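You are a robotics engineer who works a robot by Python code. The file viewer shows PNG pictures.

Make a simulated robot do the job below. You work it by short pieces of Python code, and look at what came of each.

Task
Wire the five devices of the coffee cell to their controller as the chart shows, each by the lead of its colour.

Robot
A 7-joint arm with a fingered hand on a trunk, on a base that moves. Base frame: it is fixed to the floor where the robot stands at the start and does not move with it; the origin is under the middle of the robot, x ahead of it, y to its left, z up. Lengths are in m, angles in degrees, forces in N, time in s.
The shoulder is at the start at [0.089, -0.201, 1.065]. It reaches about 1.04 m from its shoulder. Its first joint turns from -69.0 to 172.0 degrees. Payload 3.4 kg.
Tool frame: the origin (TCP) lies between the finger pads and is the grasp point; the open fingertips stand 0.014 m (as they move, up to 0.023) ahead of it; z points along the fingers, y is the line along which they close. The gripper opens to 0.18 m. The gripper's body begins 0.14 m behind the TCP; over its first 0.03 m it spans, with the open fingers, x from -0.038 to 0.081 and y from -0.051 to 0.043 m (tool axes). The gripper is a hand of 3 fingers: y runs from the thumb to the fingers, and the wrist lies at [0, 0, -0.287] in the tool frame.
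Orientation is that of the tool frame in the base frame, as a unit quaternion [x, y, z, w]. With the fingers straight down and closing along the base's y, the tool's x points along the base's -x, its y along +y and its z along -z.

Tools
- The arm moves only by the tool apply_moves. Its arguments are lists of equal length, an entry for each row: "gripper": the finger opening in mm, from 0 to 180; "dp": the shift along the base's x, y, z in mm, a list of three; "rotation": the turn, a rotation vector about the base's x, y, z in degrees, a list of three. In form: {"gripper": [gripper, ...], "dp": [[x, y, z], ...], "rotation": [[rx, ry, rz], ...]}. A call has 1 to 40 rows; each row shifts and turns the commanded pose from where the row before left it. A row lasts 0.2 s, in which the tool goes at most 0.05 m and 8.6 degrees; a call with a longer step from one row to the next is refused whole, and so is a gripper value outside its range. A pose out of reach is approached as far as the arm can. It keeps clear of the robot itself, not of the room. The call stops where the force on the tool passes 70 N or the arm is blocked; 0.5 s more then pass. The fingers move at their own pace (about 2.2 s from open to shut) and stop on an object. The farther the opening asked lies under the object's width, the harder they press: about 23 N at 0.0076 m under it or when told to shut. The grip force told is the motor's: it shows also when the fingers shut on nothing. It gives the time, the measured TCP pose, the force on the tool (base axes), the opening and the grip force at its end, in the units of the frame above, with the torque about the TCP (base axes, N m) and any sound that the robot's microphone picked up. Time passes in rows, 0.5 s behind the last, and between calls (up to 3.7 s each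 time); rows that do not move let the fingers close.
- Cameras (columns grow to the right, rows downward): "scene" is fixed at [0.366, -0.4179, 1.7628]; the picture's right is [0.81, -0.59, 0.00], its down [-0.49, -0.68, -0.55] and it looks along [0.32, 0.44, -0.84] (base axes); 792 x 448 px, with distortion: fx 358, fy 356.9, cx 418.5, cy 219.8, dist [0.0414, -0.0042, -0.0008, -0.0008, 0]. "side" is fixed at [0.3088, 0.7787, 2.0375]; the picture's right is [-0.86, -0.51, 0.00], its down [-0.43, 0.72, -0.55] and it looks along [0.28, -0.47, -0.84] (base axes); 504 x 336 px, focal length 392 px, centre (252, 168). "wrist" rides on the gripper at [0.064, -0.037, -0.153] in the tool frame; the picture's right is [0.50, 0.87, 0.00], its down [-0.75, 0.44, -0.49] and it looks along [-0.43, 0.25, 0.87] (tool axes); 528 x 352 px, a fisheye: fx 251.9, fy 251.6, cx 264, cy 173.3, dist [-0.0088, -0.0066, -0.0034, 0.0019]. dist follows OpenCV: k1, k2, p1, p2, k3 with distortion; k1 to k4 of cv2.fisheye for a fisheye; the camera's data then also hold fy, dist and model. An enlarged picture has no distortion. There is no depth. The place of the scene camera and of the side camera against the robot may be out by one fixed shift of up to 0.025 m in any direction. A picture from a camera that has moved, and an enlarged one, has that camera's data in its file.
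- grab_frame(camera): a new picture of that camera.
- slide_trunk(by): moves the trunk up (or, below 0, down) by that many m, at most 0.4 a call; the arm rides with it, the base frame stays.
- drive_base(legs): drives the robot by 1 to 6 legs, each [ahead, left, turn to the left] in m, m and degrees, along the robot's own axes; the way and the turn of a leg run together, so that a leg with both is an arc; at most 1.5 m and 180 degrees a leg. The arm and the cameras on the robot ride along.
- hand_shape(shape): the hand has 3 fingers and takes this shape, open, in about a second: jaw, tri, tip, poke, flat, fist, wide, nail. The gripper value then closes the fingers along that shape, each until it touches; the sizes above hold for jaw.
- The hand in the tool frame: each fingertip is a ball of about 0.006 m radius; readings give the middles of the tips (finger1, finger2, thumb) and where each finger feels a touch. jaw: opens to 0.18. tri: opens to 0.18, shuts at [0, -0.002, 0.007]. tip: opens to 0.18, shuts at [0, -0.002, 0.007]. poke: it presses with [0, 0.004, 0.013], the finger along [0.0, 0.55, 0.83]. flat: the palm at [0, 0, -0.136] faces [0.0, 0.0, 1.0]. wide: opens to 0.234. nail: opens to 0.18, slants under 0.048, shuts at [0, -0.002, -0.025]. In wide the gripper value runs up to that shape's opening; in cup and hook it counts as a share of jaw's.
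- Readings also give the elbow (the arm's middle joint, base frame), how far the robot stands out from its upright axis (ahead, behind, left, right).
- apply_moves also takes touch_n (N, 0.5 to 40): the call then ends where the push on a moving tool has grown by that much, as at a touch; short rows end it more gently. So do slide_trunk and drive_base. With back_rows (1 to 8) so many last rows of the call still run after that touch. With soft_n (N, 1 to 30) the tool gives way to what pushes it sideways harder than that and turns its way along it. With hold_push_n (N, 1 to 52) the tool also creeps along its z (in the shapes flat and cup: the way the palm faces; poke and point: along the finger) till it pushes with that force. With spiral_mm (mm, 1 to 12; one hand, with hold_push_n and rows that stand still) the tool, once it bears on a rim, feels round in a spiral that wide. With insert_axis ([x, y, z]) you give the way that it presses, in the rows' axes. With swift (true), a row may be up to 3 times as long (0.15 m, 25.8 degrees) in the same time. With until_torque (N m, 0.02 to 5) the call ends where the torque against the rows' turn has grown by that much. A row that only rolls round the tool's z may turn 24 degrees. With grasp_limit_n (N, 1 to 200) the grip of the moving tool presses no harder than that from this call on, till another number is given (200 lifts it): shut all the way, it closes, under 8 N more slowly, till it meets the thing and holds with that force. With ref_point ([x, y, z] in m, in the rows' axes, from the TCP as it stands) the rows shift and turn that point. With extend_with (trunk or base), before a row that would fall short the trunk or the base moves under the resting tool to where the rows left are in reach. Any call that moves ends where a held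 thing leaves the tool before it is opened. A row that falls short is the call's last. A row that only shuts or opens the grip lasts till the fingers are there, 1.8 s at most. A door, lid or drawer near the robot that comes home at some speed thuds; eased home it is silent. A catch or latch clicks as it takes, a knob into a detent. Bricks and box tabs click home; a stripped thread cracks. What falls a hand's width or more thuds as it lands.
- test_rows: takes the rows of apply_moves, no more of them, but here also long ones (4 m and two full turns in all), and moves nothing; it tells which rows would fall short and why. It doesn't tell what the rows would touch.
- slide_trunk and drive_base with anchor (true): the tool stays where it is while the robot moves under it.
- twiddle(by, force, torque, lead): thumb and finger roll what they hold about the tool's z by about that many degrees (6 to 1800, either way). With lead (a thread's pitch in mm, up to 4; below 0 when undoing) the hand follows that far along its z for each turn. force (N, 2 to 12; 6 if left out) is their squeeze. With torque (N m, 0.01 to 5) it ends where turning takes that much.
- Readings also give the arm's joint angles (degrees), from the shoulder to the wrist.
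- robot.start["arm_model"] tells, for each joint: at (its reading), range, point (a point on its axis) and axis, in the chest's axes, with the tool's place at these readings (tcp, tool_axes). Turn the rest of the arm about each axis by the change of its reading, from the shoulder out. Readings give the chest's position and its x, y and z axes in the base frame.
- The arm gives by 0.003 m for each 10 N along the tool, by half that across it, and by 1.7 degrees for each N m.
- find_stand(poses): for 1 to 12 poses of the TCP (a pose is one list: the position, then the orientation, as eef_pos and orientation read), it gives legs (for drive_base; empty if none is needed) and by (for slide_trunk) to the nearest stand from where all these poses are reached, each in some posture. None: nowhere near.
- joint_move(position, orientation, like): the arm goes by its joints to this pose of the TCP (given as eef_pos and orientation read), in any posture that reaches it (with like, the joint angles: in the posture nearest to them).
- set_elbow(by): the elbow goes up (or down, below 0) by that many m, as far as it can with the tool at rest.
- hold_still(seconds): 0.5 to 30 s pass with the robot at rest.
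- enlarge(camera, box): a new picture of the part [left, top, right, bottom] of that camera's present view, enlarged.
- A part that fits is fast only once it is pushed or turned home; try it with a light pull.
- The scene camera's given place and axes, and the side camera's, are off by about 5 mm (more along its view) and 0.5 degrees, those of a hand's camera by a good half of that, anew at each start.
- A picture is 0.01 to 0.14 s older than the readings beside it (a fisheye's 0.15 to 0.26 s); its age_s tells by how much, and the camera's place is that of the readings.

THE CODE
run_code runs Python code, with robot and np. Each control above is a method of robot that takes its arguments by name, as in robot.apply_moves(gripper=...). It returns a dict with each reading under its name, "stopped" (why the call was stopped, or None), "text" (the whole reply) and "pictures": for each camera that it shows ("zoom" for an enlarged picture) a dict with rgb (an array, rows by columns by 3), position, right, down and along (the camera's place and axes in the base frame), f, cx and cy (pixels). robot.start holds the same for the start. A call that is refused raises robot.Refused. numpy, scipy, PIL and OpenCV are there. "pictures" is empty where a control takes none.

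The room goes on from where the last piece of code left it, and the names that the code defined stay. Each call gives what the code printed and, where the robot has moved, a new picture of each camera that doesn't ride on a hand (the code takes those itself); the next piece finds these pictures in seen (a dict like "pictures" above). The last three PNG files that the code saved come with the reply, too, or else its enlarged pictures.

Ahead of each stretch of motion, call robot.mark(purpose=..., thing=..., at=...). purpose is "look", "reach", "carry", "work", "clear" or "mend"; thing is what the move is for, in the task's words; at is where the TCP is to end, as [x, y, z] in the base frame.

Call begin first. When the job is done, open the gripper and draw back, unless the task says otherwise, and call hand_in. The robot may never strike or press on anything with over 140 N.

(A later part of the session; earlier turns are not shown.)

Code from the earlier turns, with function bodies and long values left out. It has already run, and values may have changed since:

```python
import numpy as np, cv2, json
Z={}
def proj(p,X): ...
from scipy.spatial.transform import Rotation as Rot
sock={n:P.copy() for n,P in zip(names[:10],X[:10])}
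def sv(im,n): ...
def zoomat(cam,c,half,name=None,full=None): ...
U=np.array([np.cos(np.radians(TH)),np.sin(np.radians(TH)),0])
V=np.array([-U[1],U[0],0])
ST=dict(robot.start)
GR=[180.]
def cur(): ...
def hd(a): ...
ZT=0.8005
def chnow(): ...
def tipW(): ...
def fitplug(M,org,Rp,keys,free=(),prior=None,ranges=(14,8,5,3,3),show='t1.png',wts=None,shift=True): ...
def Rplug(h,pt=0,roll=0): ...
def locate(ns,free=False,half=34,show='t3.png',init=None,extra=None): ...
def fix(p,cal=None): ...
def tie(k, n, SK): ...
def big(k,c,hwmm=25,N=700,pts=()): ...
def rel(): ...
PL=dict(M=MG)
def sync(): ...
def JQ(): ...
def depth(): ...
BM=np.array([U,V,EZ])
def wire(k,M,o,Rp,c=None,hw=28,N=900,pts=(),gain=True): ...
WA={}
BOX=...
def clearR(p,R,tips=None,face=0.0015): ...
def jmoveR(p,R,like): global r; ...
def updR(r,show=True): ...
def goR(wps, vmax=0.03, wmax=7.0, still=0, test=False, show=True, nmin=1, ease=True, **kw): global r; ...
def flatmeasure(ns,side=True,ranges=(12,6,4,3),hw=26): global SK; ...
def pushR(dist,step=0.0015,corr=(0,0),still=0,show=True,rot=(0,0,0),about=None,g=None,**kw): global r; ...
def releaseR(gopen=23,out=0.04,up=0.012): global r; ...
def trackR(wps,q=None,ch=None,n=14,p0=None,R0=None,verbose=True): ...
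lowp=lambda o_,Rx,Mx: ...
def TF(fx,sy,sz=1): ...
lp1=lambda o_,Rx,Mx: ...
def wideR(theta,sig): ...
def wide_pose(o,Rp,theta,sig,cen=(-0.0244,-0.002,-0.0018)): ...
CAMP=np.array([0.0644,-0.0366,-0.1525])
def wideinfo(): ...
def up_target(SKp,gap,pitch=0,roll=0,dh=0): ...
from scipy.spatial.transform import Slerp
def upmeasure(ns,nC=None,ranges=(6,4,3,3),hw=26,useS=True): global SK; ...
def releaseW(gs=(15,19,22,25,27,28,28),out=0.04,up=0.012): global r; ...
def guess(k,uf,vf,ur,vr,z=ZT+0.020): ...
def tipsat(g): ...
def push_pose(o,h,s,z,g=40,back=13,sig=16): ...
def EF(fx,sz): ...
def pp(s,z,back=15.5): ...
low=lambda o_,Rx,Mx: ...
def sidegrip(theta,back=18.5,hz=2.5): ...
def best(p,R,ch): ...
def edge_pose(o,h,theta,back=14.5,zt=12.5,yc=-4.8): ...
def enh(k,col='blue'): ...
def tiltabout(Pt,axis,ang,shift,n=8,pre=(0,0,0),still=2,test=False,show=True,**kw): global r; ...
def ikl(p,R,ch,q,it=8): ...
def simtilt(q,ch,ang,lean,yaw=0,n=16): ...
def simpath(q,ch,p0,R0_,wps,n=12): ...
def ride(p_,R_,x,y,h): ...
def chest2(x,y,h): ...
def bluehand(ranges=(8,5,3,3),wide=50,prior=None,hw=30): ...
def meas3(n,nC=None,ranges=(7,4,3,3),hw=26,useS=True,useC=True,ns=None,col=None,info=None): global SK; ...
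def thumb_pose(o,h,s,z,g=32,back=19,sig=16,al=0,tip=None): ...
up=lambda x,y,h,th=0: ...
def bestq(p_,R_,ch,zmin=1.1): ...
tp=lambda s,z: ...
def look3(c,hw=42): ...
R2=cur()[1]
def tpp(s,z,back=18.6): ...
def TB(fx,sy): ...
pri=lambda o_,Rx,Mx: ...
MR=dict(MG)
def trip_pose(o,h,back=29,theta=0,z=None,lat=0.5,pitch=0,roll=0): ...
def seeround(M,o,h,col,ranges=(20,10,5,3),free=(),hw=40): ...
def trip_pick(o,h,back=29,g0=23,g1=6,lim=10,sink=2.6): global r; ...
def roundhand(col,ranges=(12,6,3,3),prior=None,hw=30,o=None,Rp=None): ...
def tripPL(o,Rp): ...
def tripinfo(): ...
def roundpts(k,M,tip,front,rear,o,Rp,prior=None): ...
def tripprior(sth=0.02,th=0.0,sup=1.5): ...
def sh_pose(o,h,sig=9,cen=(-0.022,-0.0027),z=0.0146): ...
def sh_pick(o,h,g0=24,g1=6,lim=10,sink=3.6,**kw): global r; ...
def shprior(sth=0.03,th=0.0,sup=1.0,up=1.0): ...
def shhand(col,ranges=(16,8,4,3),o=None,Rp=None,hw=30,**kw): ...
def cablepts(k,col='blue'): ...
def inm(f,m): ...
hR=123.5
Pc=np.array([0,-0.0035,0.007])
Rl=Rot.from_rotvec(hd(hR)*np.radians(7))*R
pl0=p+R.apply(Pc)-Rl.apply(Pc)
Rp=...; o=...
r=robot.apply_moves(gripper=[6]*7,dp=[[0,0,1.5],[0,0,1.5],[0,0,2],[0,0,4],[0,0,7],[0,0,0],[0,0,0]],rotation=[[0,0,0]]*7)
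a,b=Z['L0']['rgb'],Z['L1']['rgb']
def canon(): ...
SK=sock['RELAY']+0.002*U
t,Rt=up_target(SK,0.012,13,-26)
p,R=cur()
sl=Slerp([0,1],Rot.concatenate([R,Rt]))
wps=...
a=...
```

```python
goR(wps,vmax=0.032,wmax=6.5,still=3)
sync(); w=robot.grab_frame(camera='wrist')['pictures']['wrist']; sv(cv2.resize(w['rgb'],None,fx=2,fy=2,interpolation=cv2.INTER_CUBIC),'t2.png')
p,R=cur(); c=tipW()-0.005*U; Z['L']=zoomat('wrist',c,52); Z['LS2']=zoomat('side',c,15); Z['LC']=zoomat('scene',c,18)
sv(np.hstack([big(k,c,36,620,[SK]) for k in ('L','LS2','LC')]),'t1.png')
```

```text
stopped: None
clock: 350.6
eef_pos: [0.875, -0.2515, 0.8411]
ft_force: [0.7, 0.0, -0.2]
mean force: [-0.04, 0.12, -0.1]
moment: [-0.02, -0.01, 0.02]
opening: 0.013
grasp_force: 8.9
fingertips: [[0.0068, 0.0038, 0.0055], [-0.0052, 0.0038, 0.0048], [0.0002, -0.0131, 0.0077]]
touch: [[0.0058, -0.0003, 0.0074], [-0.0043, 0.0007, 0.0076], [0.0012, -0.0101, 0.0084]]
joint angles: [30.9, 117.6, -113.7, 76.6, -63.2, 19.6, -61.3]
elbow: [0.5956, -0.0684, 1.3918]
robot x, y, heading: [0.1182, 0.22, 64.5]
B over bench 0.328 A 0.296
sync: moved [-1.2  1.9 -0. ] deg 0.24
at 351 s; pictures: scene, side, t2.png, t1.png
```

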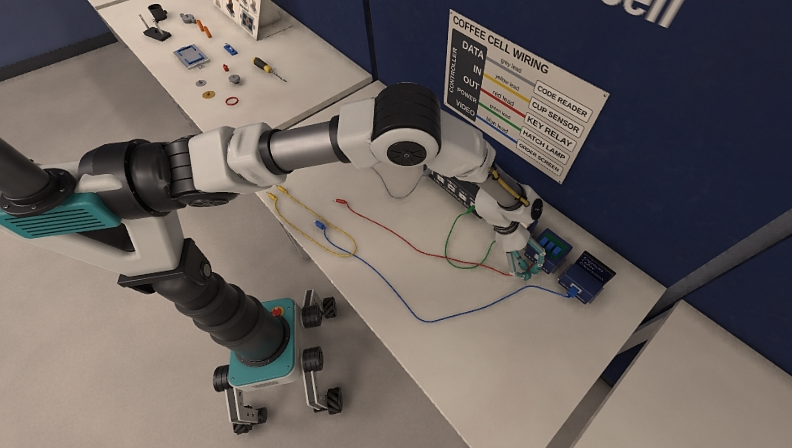

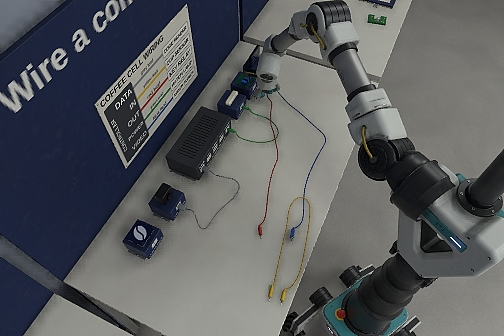

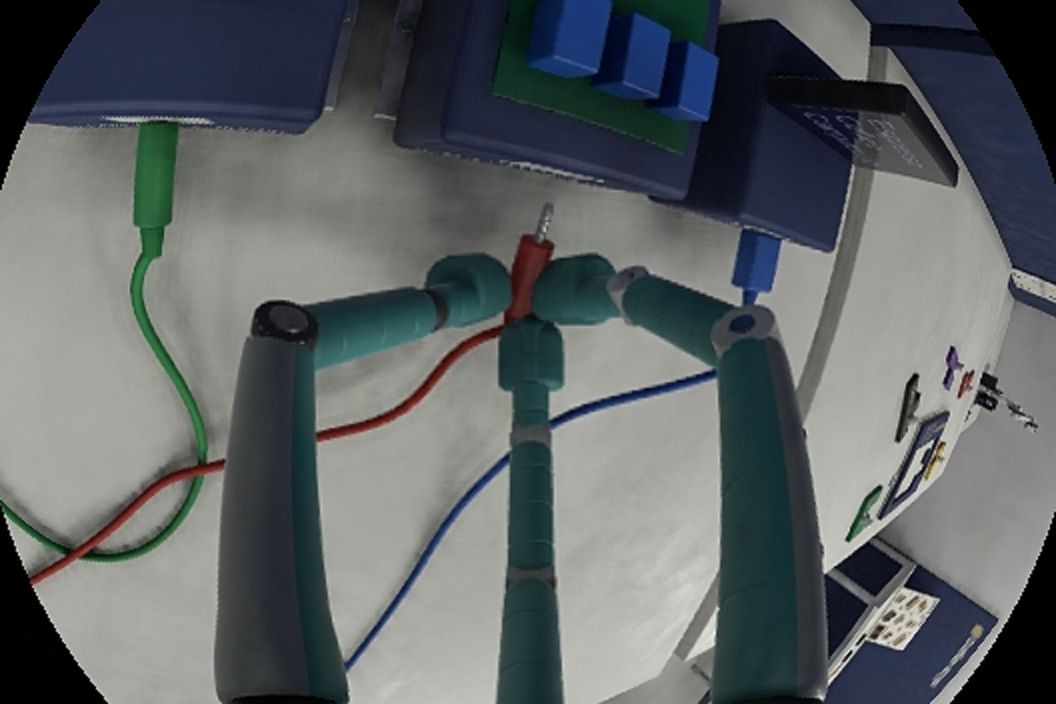

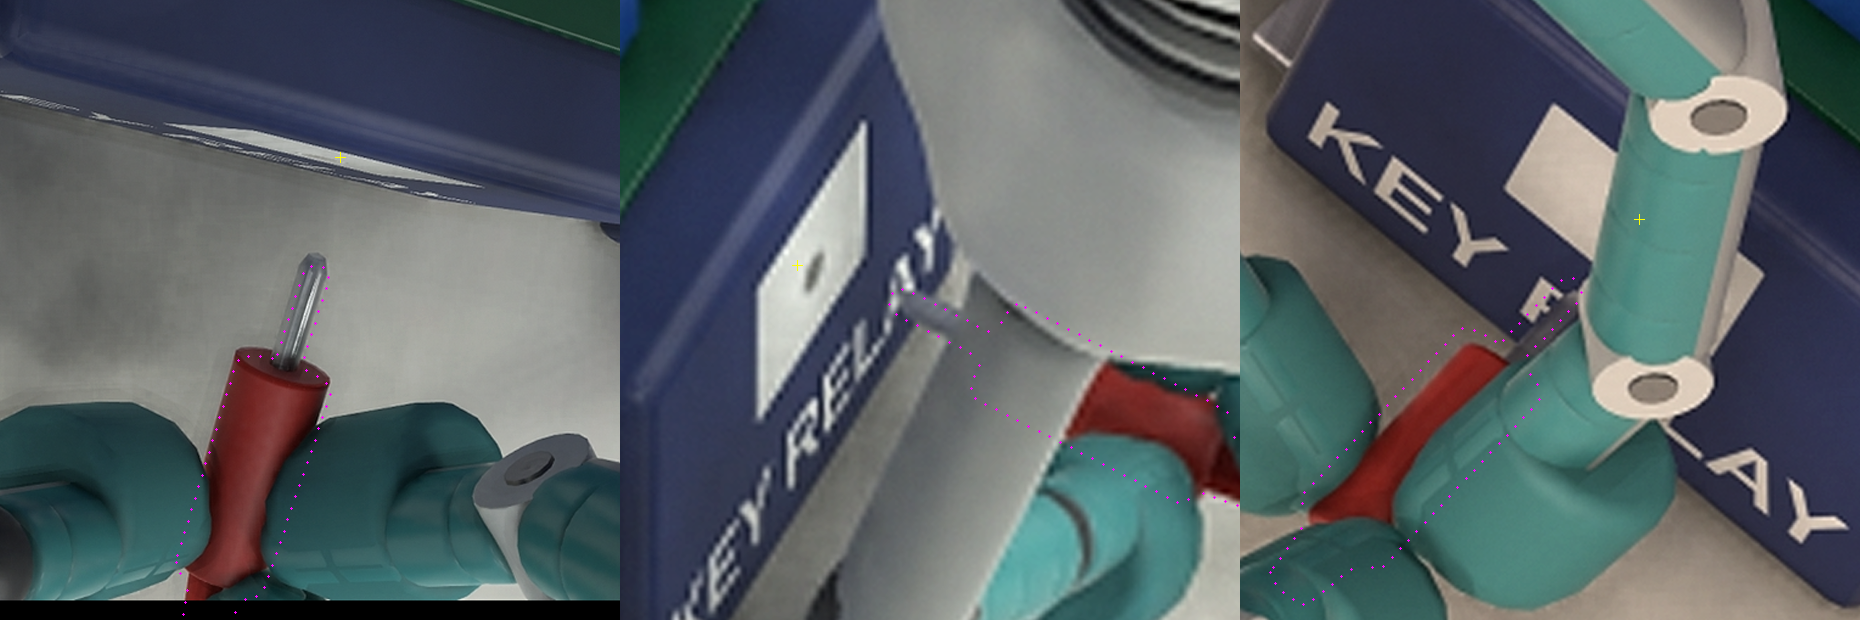

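```python
SK,RK=locate(['RELAY'],show='t3.png',init=SK-sock['RELAY'])
tie('LS2','RELAY',SK); tie('LC','RELAY',SK); p,R=cur(); o=p+R.apply(PL['o']); Rp=R*PL['R']
o2,Rp2,_=fitplug(MR,o-[0,0,0.001],Rp,['L','LS2','LC'],ranges=(10,6,3,3),shift=False,show='t2.png'); tripPL(o2,Rp2); canon(); rel()
sv(np.hstack([big(k,tipW(),22,620,[SK]) for k in ('L','LS2','LC')]),'t1.png')
```

```text
locate RELAY shift (in,left,up) mm [1.81 2.59 0.33] turn deg [-0.    0.13  0.01] size 30.1 21.9 med res 0.08 [56]
LS2 tied [-0.25 -0.25] 75
LC tied [1.75 0.25] 46
front [ 0.901  -0.2454  0.8389] heading 7.3 pitch 12.0  pts [78, 10, 29] med res 0.52 offs mm [[-0.0, 0.0], [-0.0, -0.0]] {}
theta 0.8 azimuth 345.9 tips (ahead,left,up) [[-20.7, -9.4, 1.4], [-32.3, -6.5, 1.9], [-22.9, 8.6, -0.9]]
tip rel (in,left,up) [-10.57  -1.24   0.83]
at 351 s; pictures: t3.png, t2.png, t1.png
```

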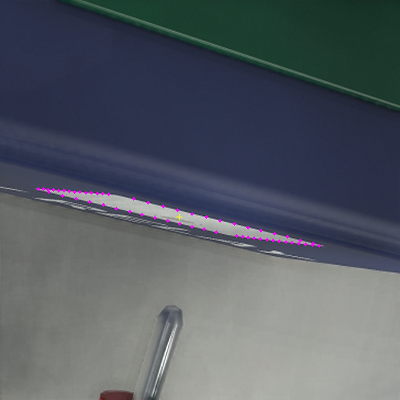

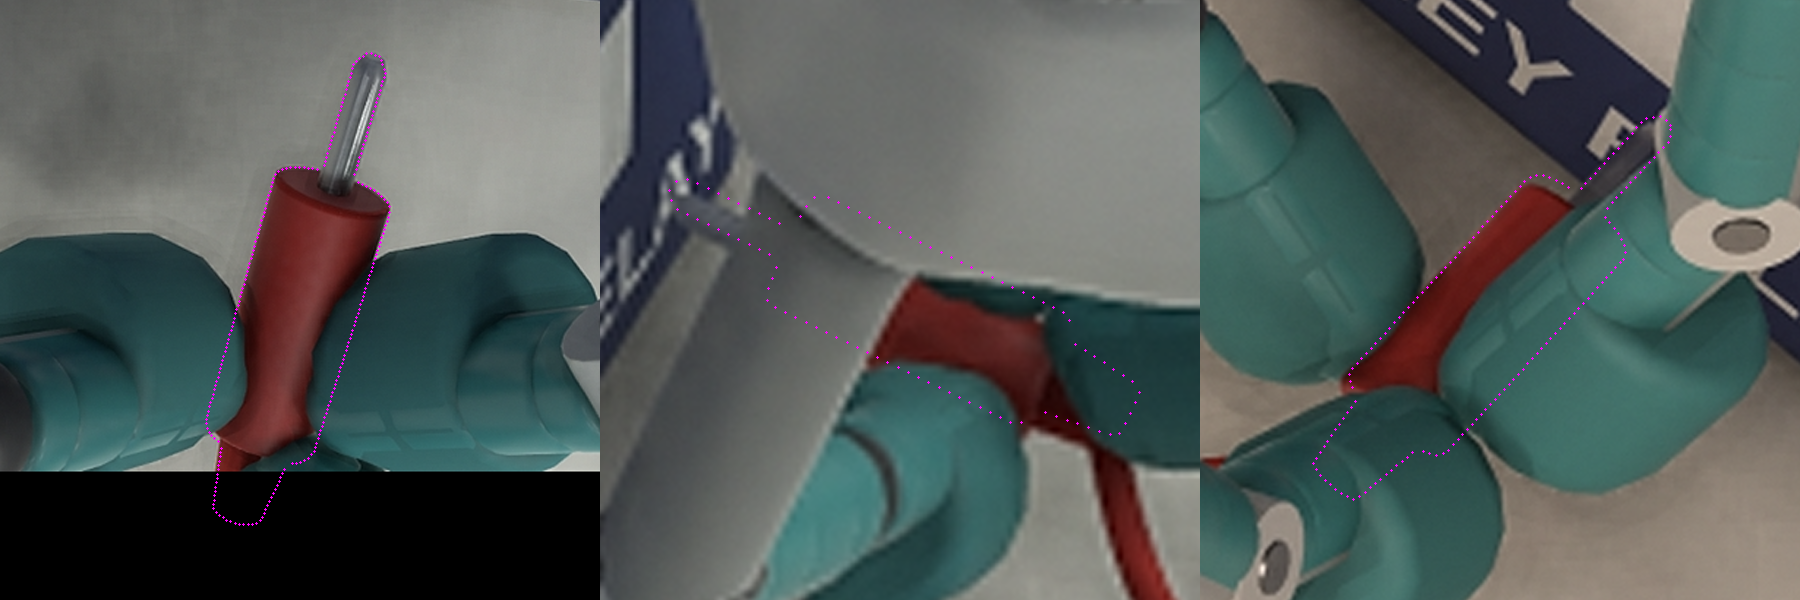

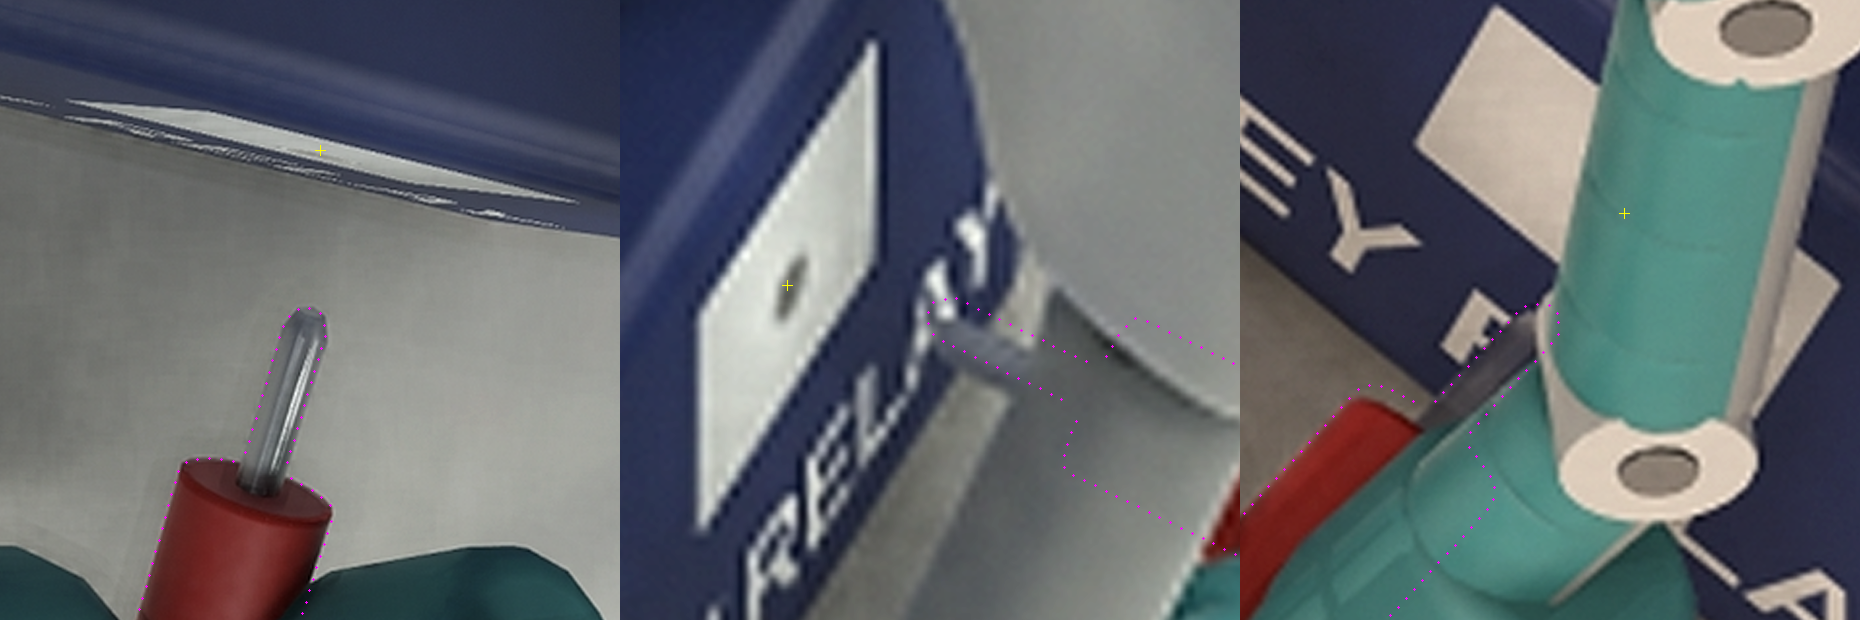

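```python
print(ST.keys()); print(cur()); print(PL); print(SK, GR)
```

```text
dict_keys(['stopped', 'text', 'clock', 'eef_pos', 'orientation', 'ft_force', 'moment', 'opening', 'grasp_force', 'shape', 'fingertips', 'joint angles', 'elbow', 'trunk travel left (down, up)', 'robot x, y, heading', 'stands out', 'chest position', 'chest axes', 'pictures', 'arm_model', "joints allow a turn about the tool's z of", 'mean force', 'touch', 'stopped in row 9', 'out of reach, approached as far as the arm can', 'stopped in row 7', 'stopped in row 6', 'stopped in row 4', 'stopped in row 11', 'heard', 'stopped in row 5', 'stopped in row 8'])
(array([ 0.8738, -0.2496,  0.8411]), Rotation.from_matrix(array([[ 0.9434, -0.213 ,  0.2541],
                            [-0.0941, -0.9069, -0.4106],
                            [ 0.3179,  0.3635, -0.8757]])))
{'M': {'L': 28.0, 'lb': 9.1, 'lp': 13.3, 'R': 5.95, 'rp': 1.55, 'rb0': 3.85, 'rb1': 2.7}, 'o': array([ 0.0245, -0.0104,  0.0071]), 'R': Rotation.from_matrix(array([[ 0.9699, -0.2433,  0.0131],
                            [-0.2433, -0.97  , -0.0033],
                            [ 0.0135,  0.    , -0.9999]])), 'd': array([ 0.9699, -0.2433,  0.0135]), 'tip': array([ 0.0374, -0.0136,  0.0073])}
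[ 0.9242 -0.2413  0.8408] [6]
at 351 s; pictures: none, as the robot has not moved
```

```python
sync(); c=tipW()
Z['L']=zoomat('wrist',c,40); Z['LS2']=zoomat('side',c,15); tie('LS2','RELAY',SK); Z['LC']=zoomat('scene',(c+sock['RELAY'])/2,18); tie('LC','RELAY',SK)
sv(np.hstack([big(k,c,20,620,[SK]) for k in ('L','LS2','LC')]),'t1.png')
sv(np.hstack([wire(k,None,c,R2,c=c,hw=20,N=620) for k in ('L','LS2','LC')]),'t2.png'); rel()
```

```text
sync: moved [0. 0. 0.] deg 0.00
LS2 tied [-0.25 -0.25] 74
LC tied [1.5  0.25] 47
tip rel (in,left,up) [-10.57  -1.24   0.83]
at 351 s; pictures: t1.png, t2.png
```

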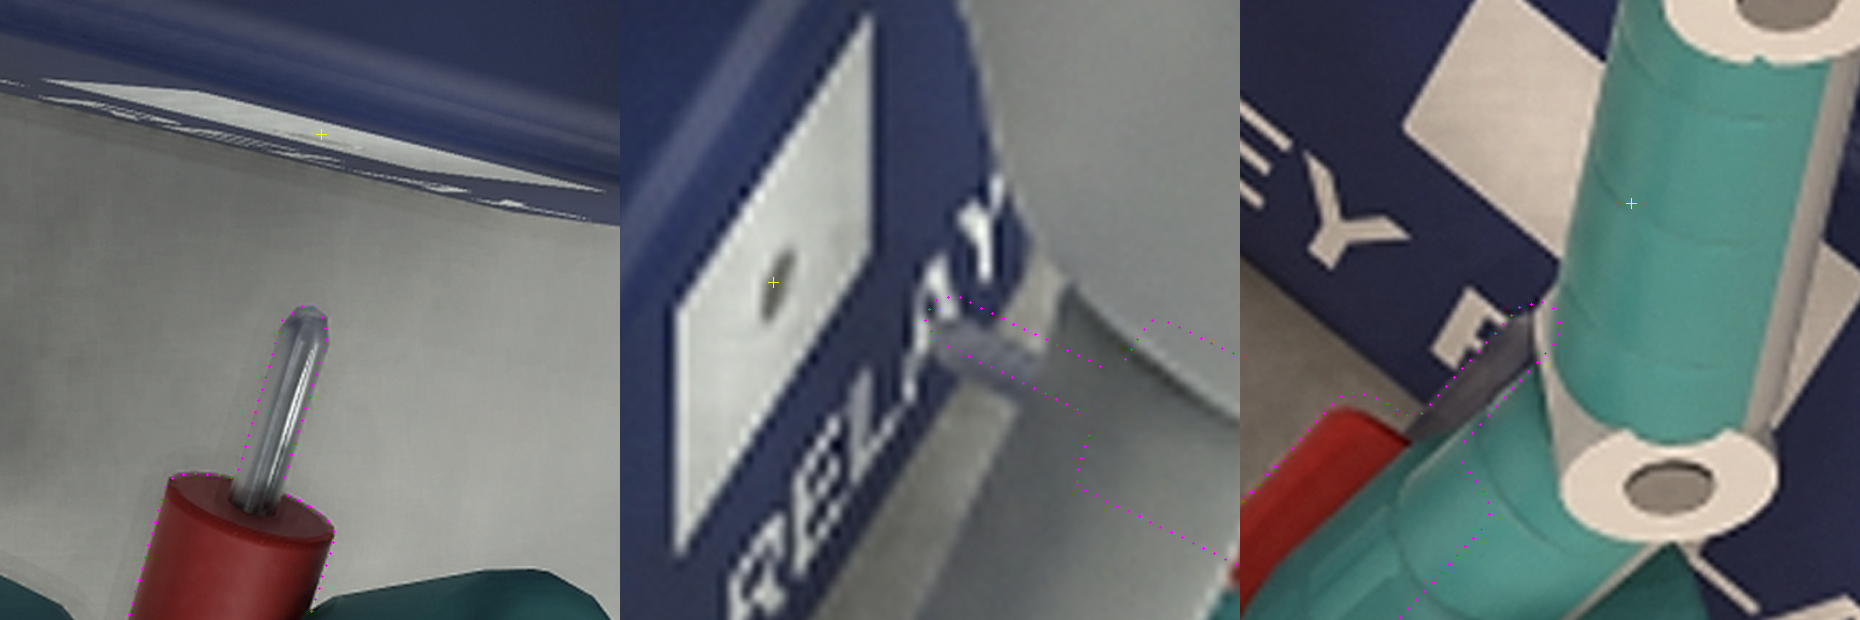

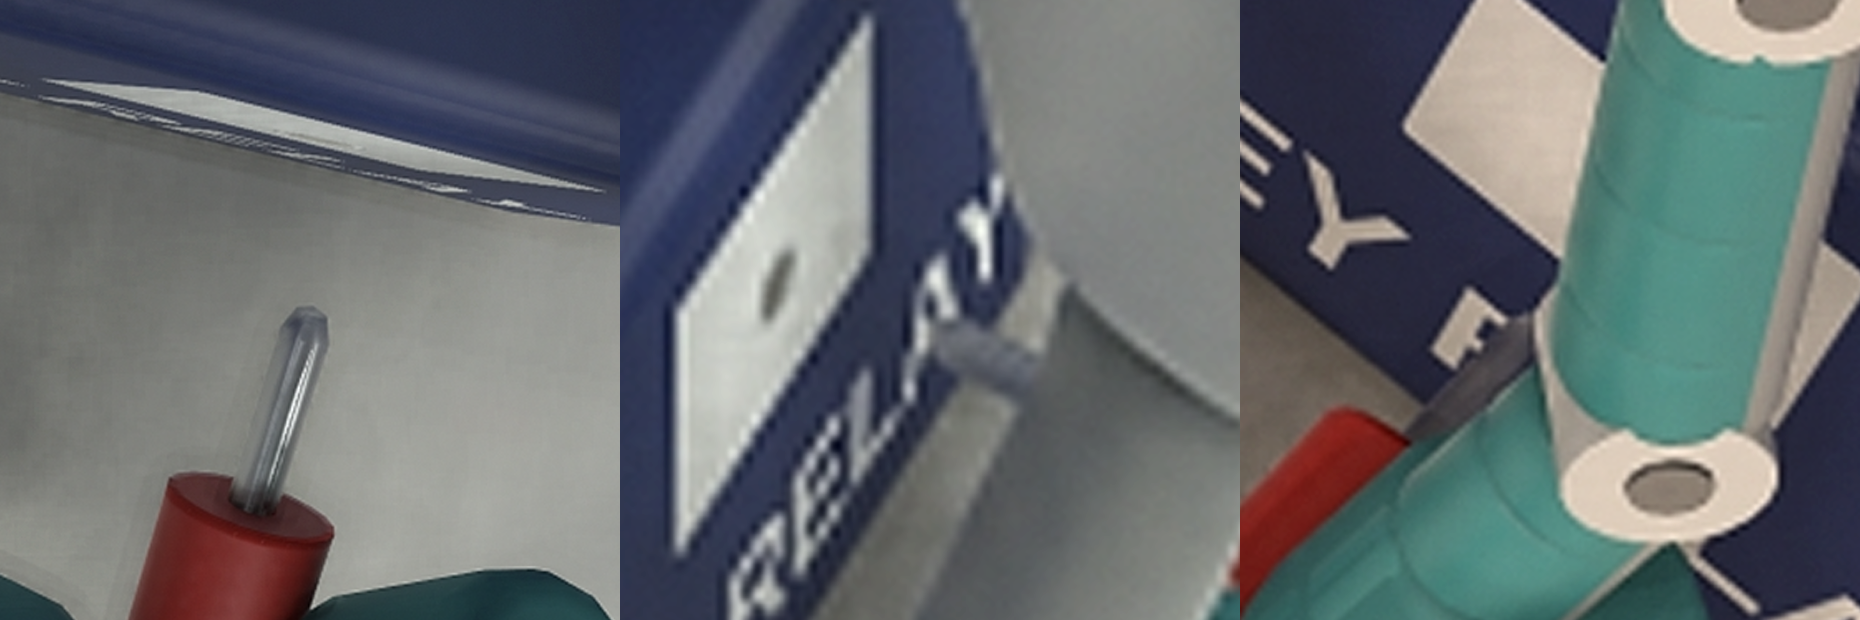

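```python
p,R=cur(); o=p+R.apply(PL['o']); Rp=R*PL['R']; d=Rp.apply([1,0,0]); camw=fix(Z['L'])['position']; ray=(c-camw)/np.linalg.norm(c-camw)
f=fix(Z['LS2']); A_=WA['LS2']
for s in (0,1,2,3,4):
    o2=camw+(o-camw)*(1+s/1000/np.linalg.norm(o-camw)); 
    u=np.array([A_@np.r_[proj(f,o2+d*x/1000)[0],1] for x in (13.3,12,4)]); t=(u[2]-u[0]); t/=np.linalg.norm(t); n=np.array([-t[1],t[0]])
    print(s,u.round(0).tolist(),[(np.array(q)-u[0])@n for q in ((332,343),(405,372))], (BM@(o2+d*0.0133-SK)*1000).round(2))
print(BM@ray, BM@f['along'])
```

```text
0 [[310.0, 310.0], [328.0, 319.0], [439.0, 373.0]] [np.float64(19.998657105949608), np.float64(14.022837218737578)] [-10.57  -1.24   0.83]
1 [[314.0, 315.0], [332.0, 324.0], [443.0, 378.0]] [np.float64(17.62140209949772), np.float64(11.645273915546852)] [-10.65  -1.75  -0.03]
2 [[319.0, 320.0], [337.0, 328.0], [448.0, 382.0]] [np.float64(15.246931372280592), np.float64(9.270495252763096)] [-10.74  -2.27  -0.88]
3 [[323.0, 324.0], [341.0, 333.0], [452.0, 387.0]] [np.float64(12.875240035774938), np.float64(6.898496341236215)] [-10.83  -2.78  -1.74]
4 [[327.0, 329.0], [345.0, 338.0], [456.0, 392.0]] [np.float64(10.506323212911472), np.float64(4.52927230325356)] [-10.91  -3.29  -2.59]
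[-0.0091 -0.5202 -0.854 ] [ 0.2291 -0.5001 -0.8351]
at 351 s; pictures: none, as the robot has not moved
```

```python
p,R=cur(); o=p+R.apply(PL['o'])+np.array([-0.1,-0.5,-1.5])@BM/1000; Rp=R*PL['R']; tripPL(o,Rp); rel()
print(Rp.as_euler('ZYX',degrees=True))
eul=Rp.as_euler('ZYX',degrees=True)
for roll in (eul[2],-eul[2]):
    t,Rt=up_target(SK,0.0025,2,roll); print(roll,t,np.degrees((Rt*R.inv()).as_rotvec())@BM.T,clearR(t,Rt))
```

```text
theta 0.8 azimuth 345.9 tips (ahead,left,up) [[-20.3, -9.6, 2.9], [-31.9, -6.7, 3.4], [-22.5, 8.4, 0.7]]
tip rel (in,left,up) [-10.67  -1.74  -0.67]
[  7.2724 -12.0115 -26.0729]
-26.072916355411653 [ 0.8824 -0.2462  0.8488] [-0.083  10.0113 -0.9475] {'RELAY': (16.9, 0), 'table': 35.0, 'palm': 185.9, 'wrist': 183.7}
26.072916355411653 [ 0.8834 -0.2534  0.845 ] [51.7322  9.7379  5.4857] {'RELAY': (5.0, 0), 'SCREEN': (17.0, 0), 'table': 37.1, 'palm': 149.0, 'wrist': 179.9}
at 351 s; pictures: none, as the robot has not moved
```

```python
t,Rt=up_target(SK,0.0025,2,eul[2])
robot.mark(purpose='work',thing='red plug into KEY RELAY socket',at=(t+U*0.0155).tolist())
goR([(t,Rt,None)],vmax=0.004,wmax=3,still=2)
sync(); c=tipW()
Z['L']=zoomat('wrist',c,40); Z['LS2']=zoomat('side',c,15); tie('LS2','RELAY',SK); Z['LC']=zoomat('scene',(c+sock['RELAY'])/2,18); tie('LC','RELAY',SK)
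sv(np.hstack([big(k,c,20,620,[SK]) for k in ('L','LS2','LC')]),'t1.png')
sv(np.hstack([wire(k,None,c,R2,c=c,hw=20,N=620) for k in ('L','LS2','LC')]),'t2.png'); rel()
```

```text
stopped: None
clock: 352.2
eef_pos: [0.8821, -0.2461, 0.8497]
ft_force: [0.7, 0.3, -0.5]
mean force: [0.31, 0.37, 0.31]
moment: [0.0, 0.02, 0.02]
opening: 0.013
grasp_force: 8.5
fingertips: [[0.0068, 0.0038, 0.0055], [-0.0052, 0.0038, 0.0048], [0.0002, -0.0131, 0.0077]]
touch: [[0.006, 0.0, 0.0068], [-0.0041, 0.001, 0.0083], [0.0009, -0.0092, 0.008]]
joint angles: [34.2, 114.6, -110.7, 67.1, -57.7, 37.0, -72.7]
elbow: [0.6044, -0.0717, 1.3707]
robot x, y, heading: [0.1183, 0.22, 64.5]
B over bench 0.340 A 0.311
sync: moved [-0.4  0.2 -0.4] deg 0.09
LS2 tied [0.  0.5] 7
LC tied [1.75 0.25] 37
tip rel (in,left,up) [-3.21  0.3   0.48]
at 352 s; pictures: scene, side, t1.png, t2.png
```

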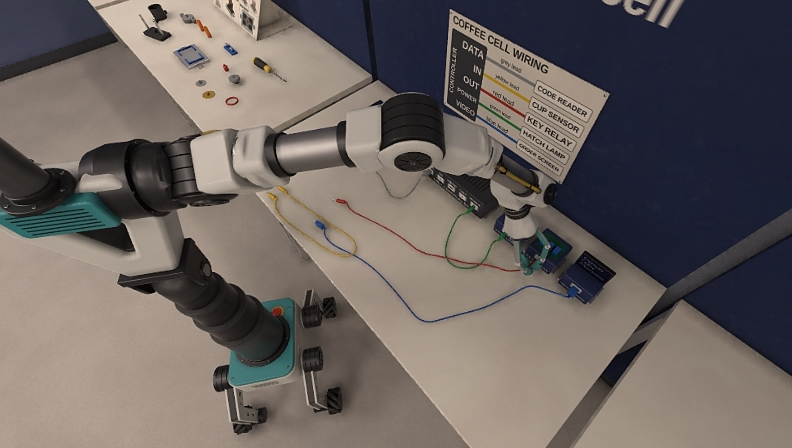

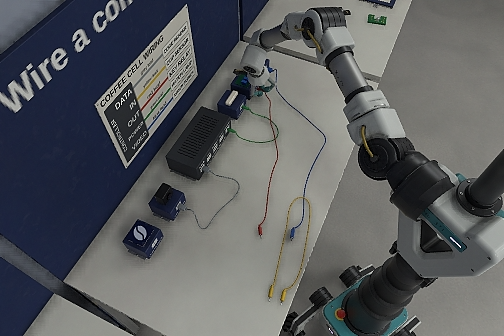

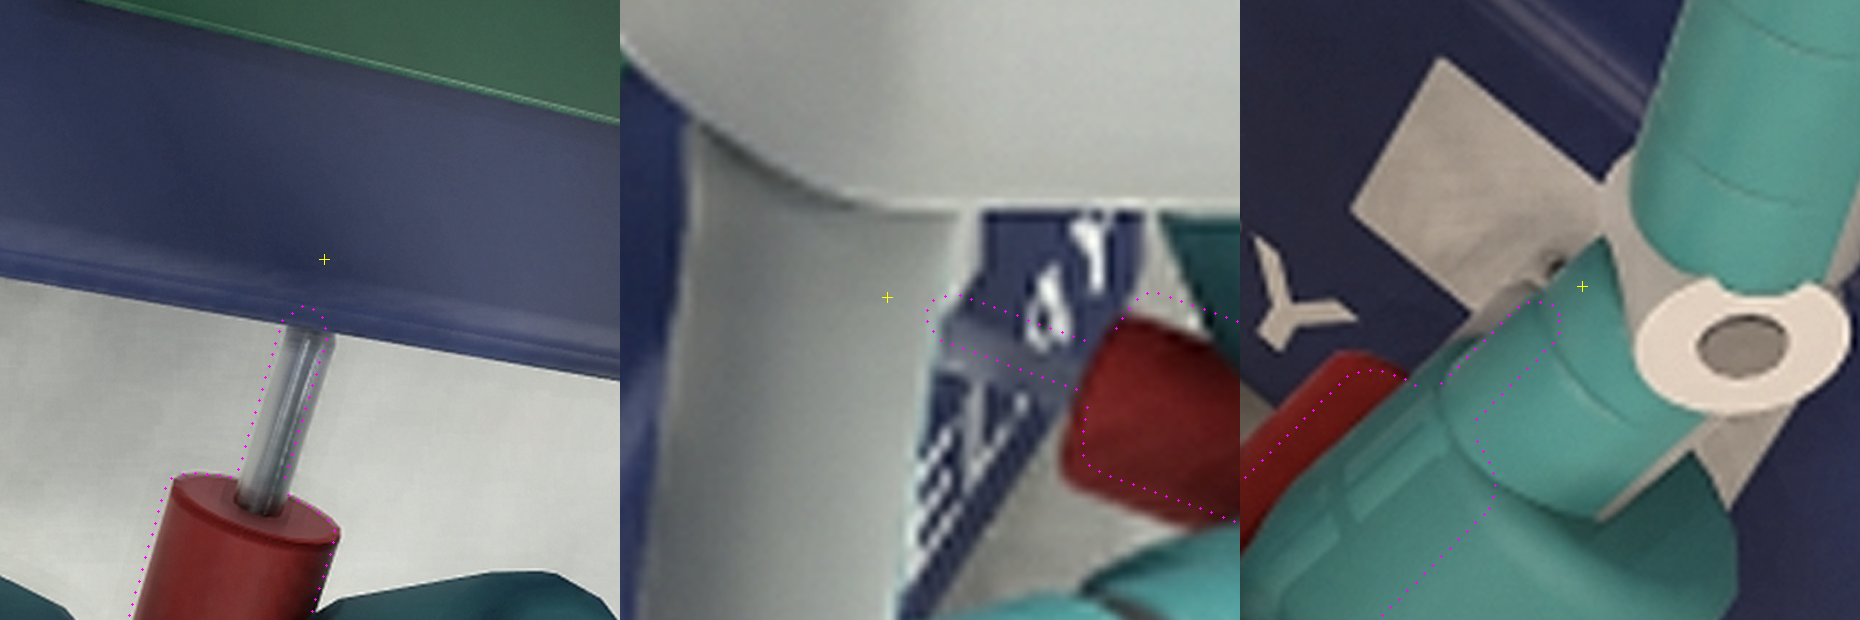

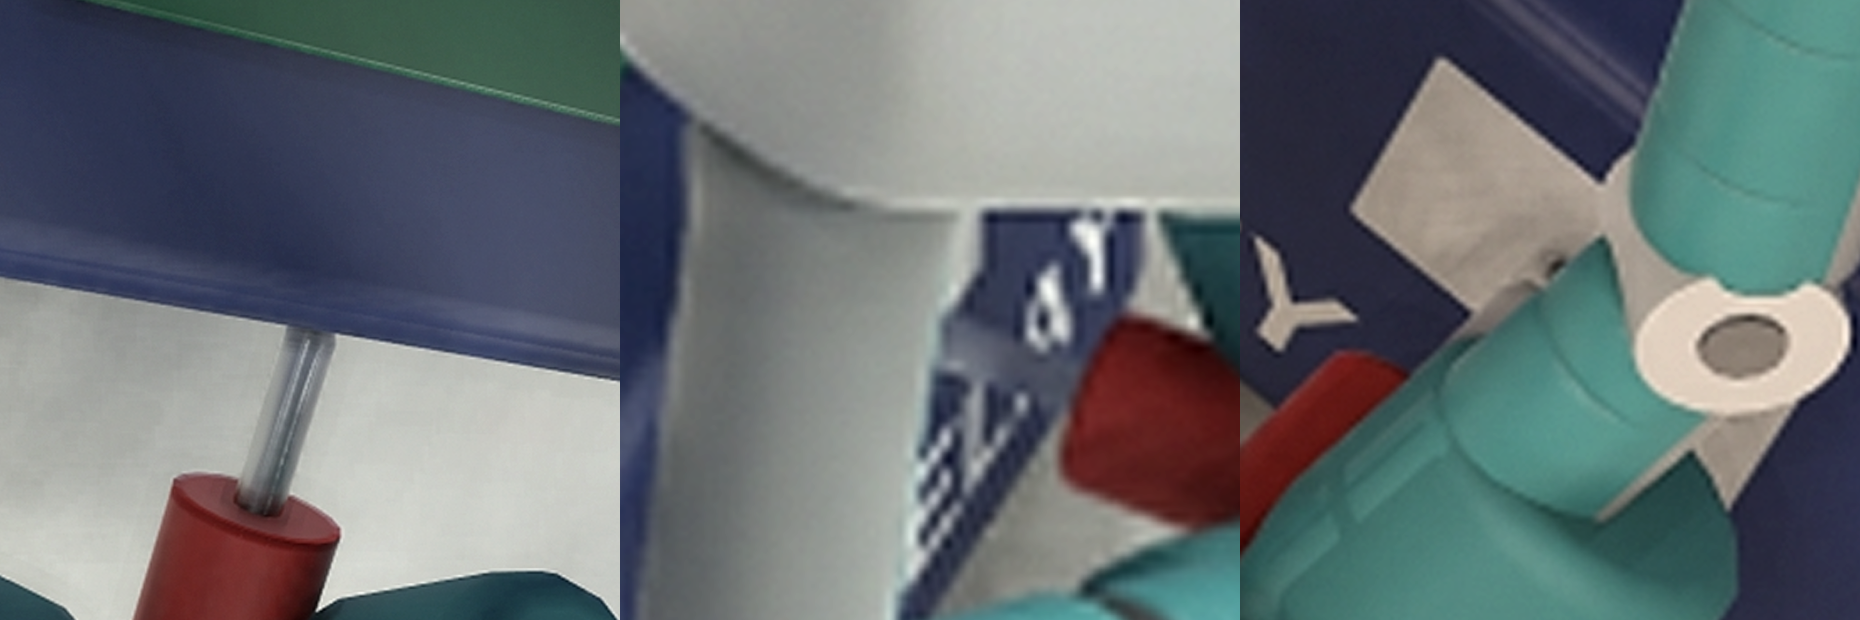

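```python
pushR(0.0012,step=0.0006,corr=(-1.5,0.1),still=1,show=False)
pushR(0.006,step=0.001,touch_n=3,still=0)
sync(); c=tipW()
Z['L']=zoomat('wrist',c,40); Z['LS2']=zoomat('side',c,15); tie('LS2','RELAY',SK); Z['LC']=zoomat('scene',(c+sock['RELAY'])/2,18); tie('LC','RELAY',SK)
sv(np.hstack([big(k,c-U*0.005,20,620,[SK]) for k in ('L','LS2','LC')]),'t1.png'); rel()
```

```text
B over bench 0.339 A 0.310
F(in,left,up) [-0.4  0.2  0.3] M [-0.06  0.03  0.01]
stopped: None
clock: 354.5
eef_pos: [0.8877, -0.2483, 0.848]
ft_force: [-3.0, 0.8, -0.1]
moment: [0.01, 0.03, 0.0]
opening: 0.013
grasp_force: 9.0
fingertips: [[0.0068, 0.0038, 0.0055], [-0.0052, 0.0038, 0.0048], [0.0002, -0.0131, 0.0077]]
touch: [[0.0059, -0.0002, 0.0067], [-0.0033, 0.0007, 0.0085], [0.0017, -0.0102, 0.008]]
joint angles: [34.9, 113.8, -111.2, 65.3, -56.8, 37.7, -73.9]
elbow: [0.6074, -0.0703, 1.3641]
robot x, y, heading: [0.1182, 0.22, 64.5]
B over bench 0.340 A 0.310
F(in,left,up) [-2.9  1.1 -0.1] M [0.01 0.03 0.  ]
sync: moved [-0.2  0.7  0.7] deg 0.27
LS2 tied [-0.25  0.25] 15
LC tied [1.5 0. ] 29
tip rel (in,left,up) [ 2.37 -1.95 -0.13]
at 354 s; pictures: scene, side, t1.png
```

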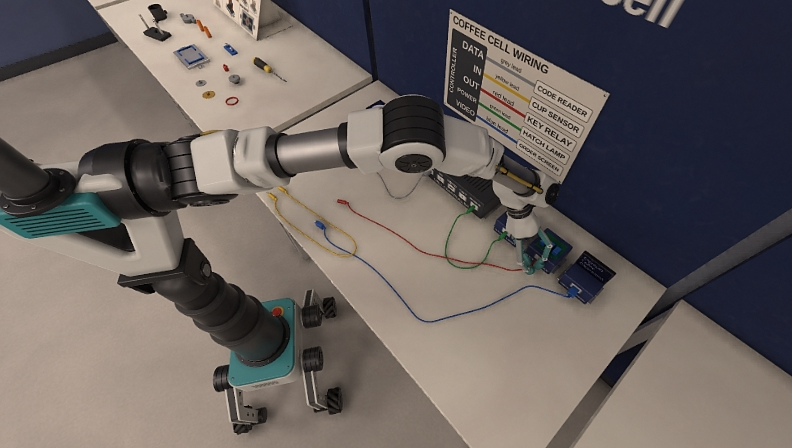

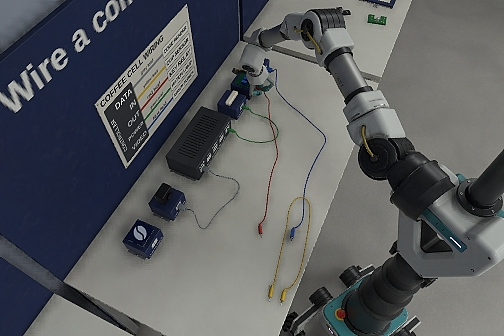

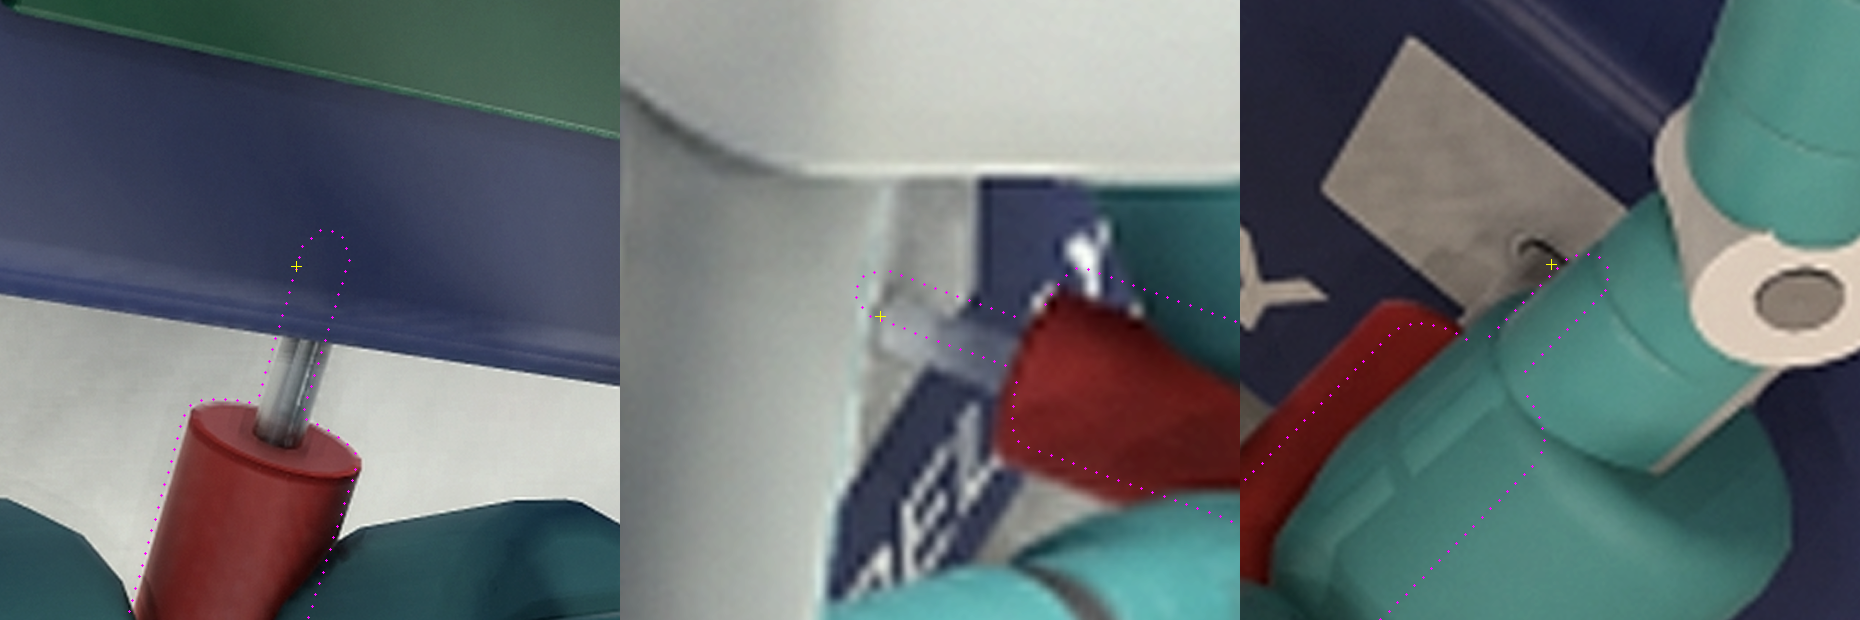

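```python
pushR(0.004,step=0.001,corr=(0.6,0),touch_n=4,still=0)
def look_in(n,hw=20,back=0.005):
    sync(); c=tipW()
    Z['L']=zoomat('wrist',c-U*back,44); Z['LS2']=zoomat('side',c,15); tie('LS2',n,SK); Z['LC']=zoomat('scene',(c+sock[n])/2,18); tie('LC',n,SK)
    sv(np.hstack([big(k,c-U*back,hw,620,[SK]) for k in ('L','LS2','LC')]),'t1.png'); rel()
look_in('RELAY',24,0.012)
```

```text
stopped: None
clock: 355.8
eef_pos: [0.891, -0.246, 0.8493]
ft_force: [-3.9, 0.4, 0.8]
moment: [-0.01, 0.02, -0.01]
opening: 0.0129
grasp_force: 9.0
fingertips: [[0.0068, 0.0038, 0.0055], [-0.0061, 0.0037, 0.0047], [0.0002, -0.0131, 0.0077]]
touch: [[0.0061, 0.0006, 0.0076], [-0.0058, 0.0015, 0.0085], [0.0009, -0.0098, 0.0078]]
joint angles: [35.0, 113.3, -111.0, 64.5, -56.5, 38.3, -74.3]
elbow: [0.6092, -0.0682, 1.36]
robot x, y, heading: [0.1182, 0.22, 64.5]
B over bench 0.338 A 0.309
F(in,left,up) [-3.8  0.8  0.8] M [-0.01  0.02 -0.01]
sync: moved [-0.2 -0.3 -0.9] deg 0.25
LS2 tied [-0.25  0.25] 22
LC tied [ 1.75 -0.25] 21
tip rel (in,left,up) [ 5.81 -1.19 -0.47]
at 356 s; pictures: scene, side, t1.png
```

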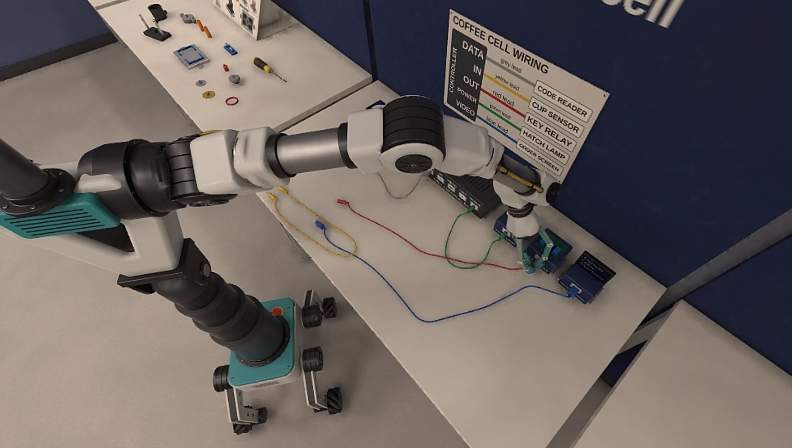

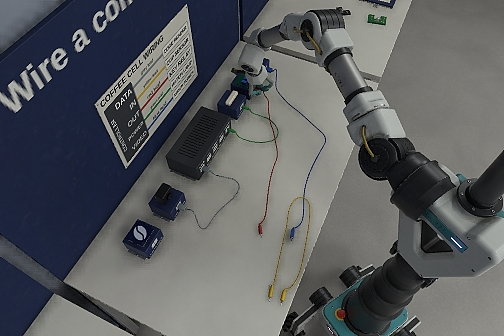

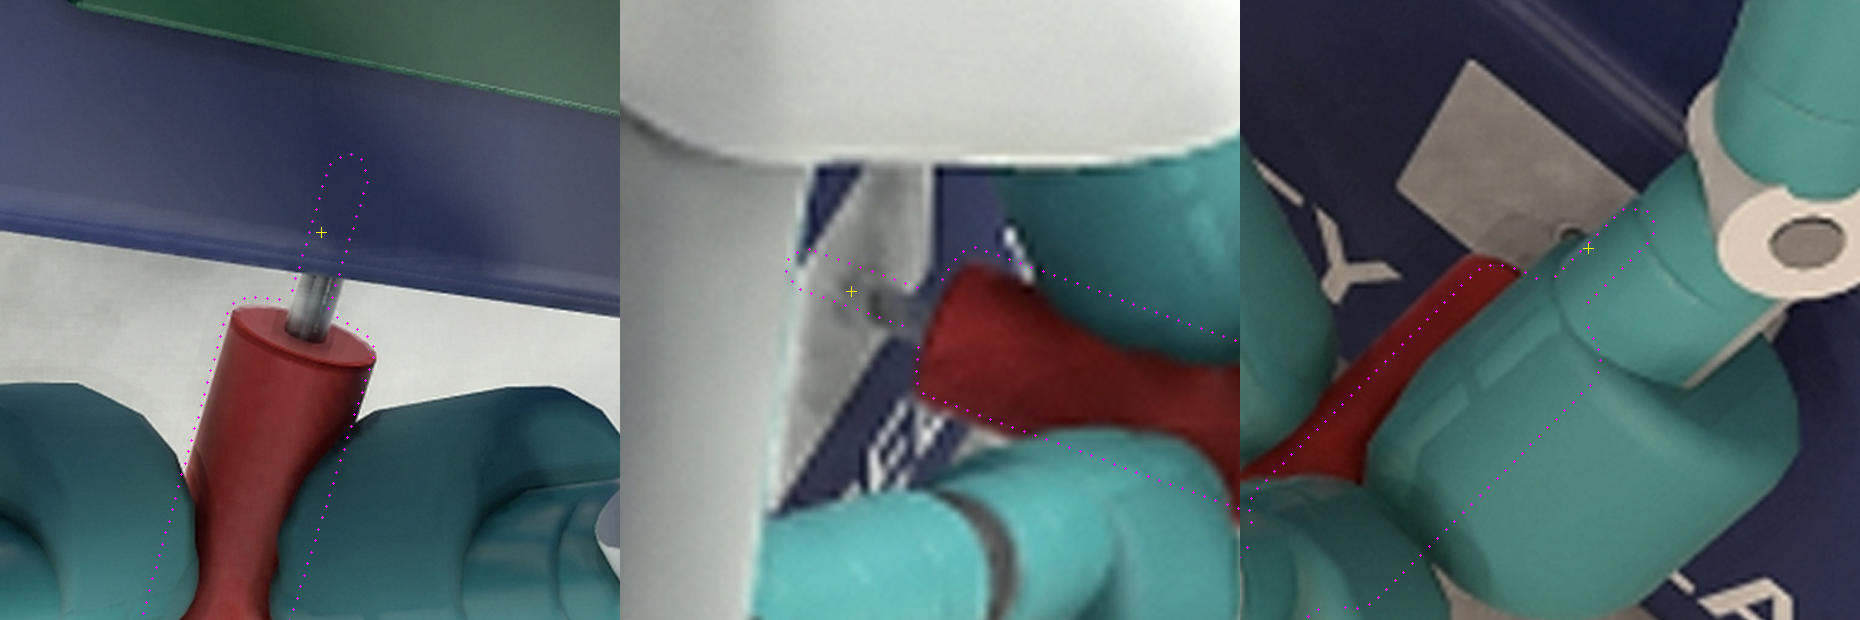

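```python
p,R=cur()
for dd in (0,0.004,0.008,0.009): print(dd,clearR(p+U*dd,R))
print(BOX)
```

```text
0 {'LAMP': (17.2, 2), 'RELAY': (9.5, 0), 'table': 34.6, 'palm': 185.7, 'wrist': 183.2}
0.004 {'LAMP': (13.9, 2), 'RELAY': (6.2, 0), 'table': 34.6, 'palm': 185.7, 'wrist': 183.2}
0.008 {'LAMP': (10.9, 2), 'RELAY': (2.8, 0), 'table': 34.6, 'palm': 185.7, 'wrist': 183.2}
0.009 {'LAMP': (10.1, 2), 'RELAY': (1.9, 0), 'table': 34.6, 'palm': 185.7, 'wrist': 183.2}
{'CTRL': ('VIDEO', 0.135, 0.04), 'LAMP': ('LAMP', 0.045, 0.02), 'RELAY': ('RELAY', 0.045, 0.02), 'SCREEN': ('SCREEN', 0.045, 0.02), 'CODE': ('CODE', 0.045, 0.02), 'CUP': ('CUP', 0.045, 0.02)}
at 356 s; pictures: none, as the robot has not moved
```

```python
r=robot.apply_moves(gripper=[GR[0]]*2,dp=[(U*0.8).tolist()]*2,rotation=[[0,0,0]]*2,grasp_limit_n=17); updR(r,False)
pushR(0.011,step=0.0014,corr=(0.3,0.2),touch_n=11,still=0)
look_in('RELAY',24,0.018)
```

```text
B over bench 0.339 A 0.310
stopped: None
clock: 358.5
eef_pos: [0.8999, -0.2448, 0.8497]
ft_force: [-10.9, -0.2, 1.4]
moment: [0.02, 0.09, 0.01]
opening: 0.0139
grasp_force: 16.7
fingertips: [[0.0046, 0.0033, 0.0059], [-0.0046, 0.0049, 0.0046], [-0.0002, -0.0108, 0.0046]]
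touch: [[0.0056, 0.0007, 0.0102], [-0.0034, 0.0018, 0.0075], [0.0009, -0.0091, 0.0072]]
joint angles: [35.7, 111.8, -111.1, 61.4, -55.4, 40.1, -75.9]
elbow: [0.6139, -0.0658, 1.3528]
robot x, y, heading: [0.1183, 0.22, 64.5]
heard: snap
B over bench 0.341 A 0.311
F(in,left,up) [-10.9   1.    1.4] M [0.03 0.09 0.01]
sync: moved [-1.3 -1.1  0.1] deg 0.19
LS2 tied [ 0.25 -1.5 ] 15
LC tied [ 1.5  -0.25] 15
tip rel (in,left,up) [13.56 -1.7   0.61]
at 359 s; pictures: scene, side, t1.png
```

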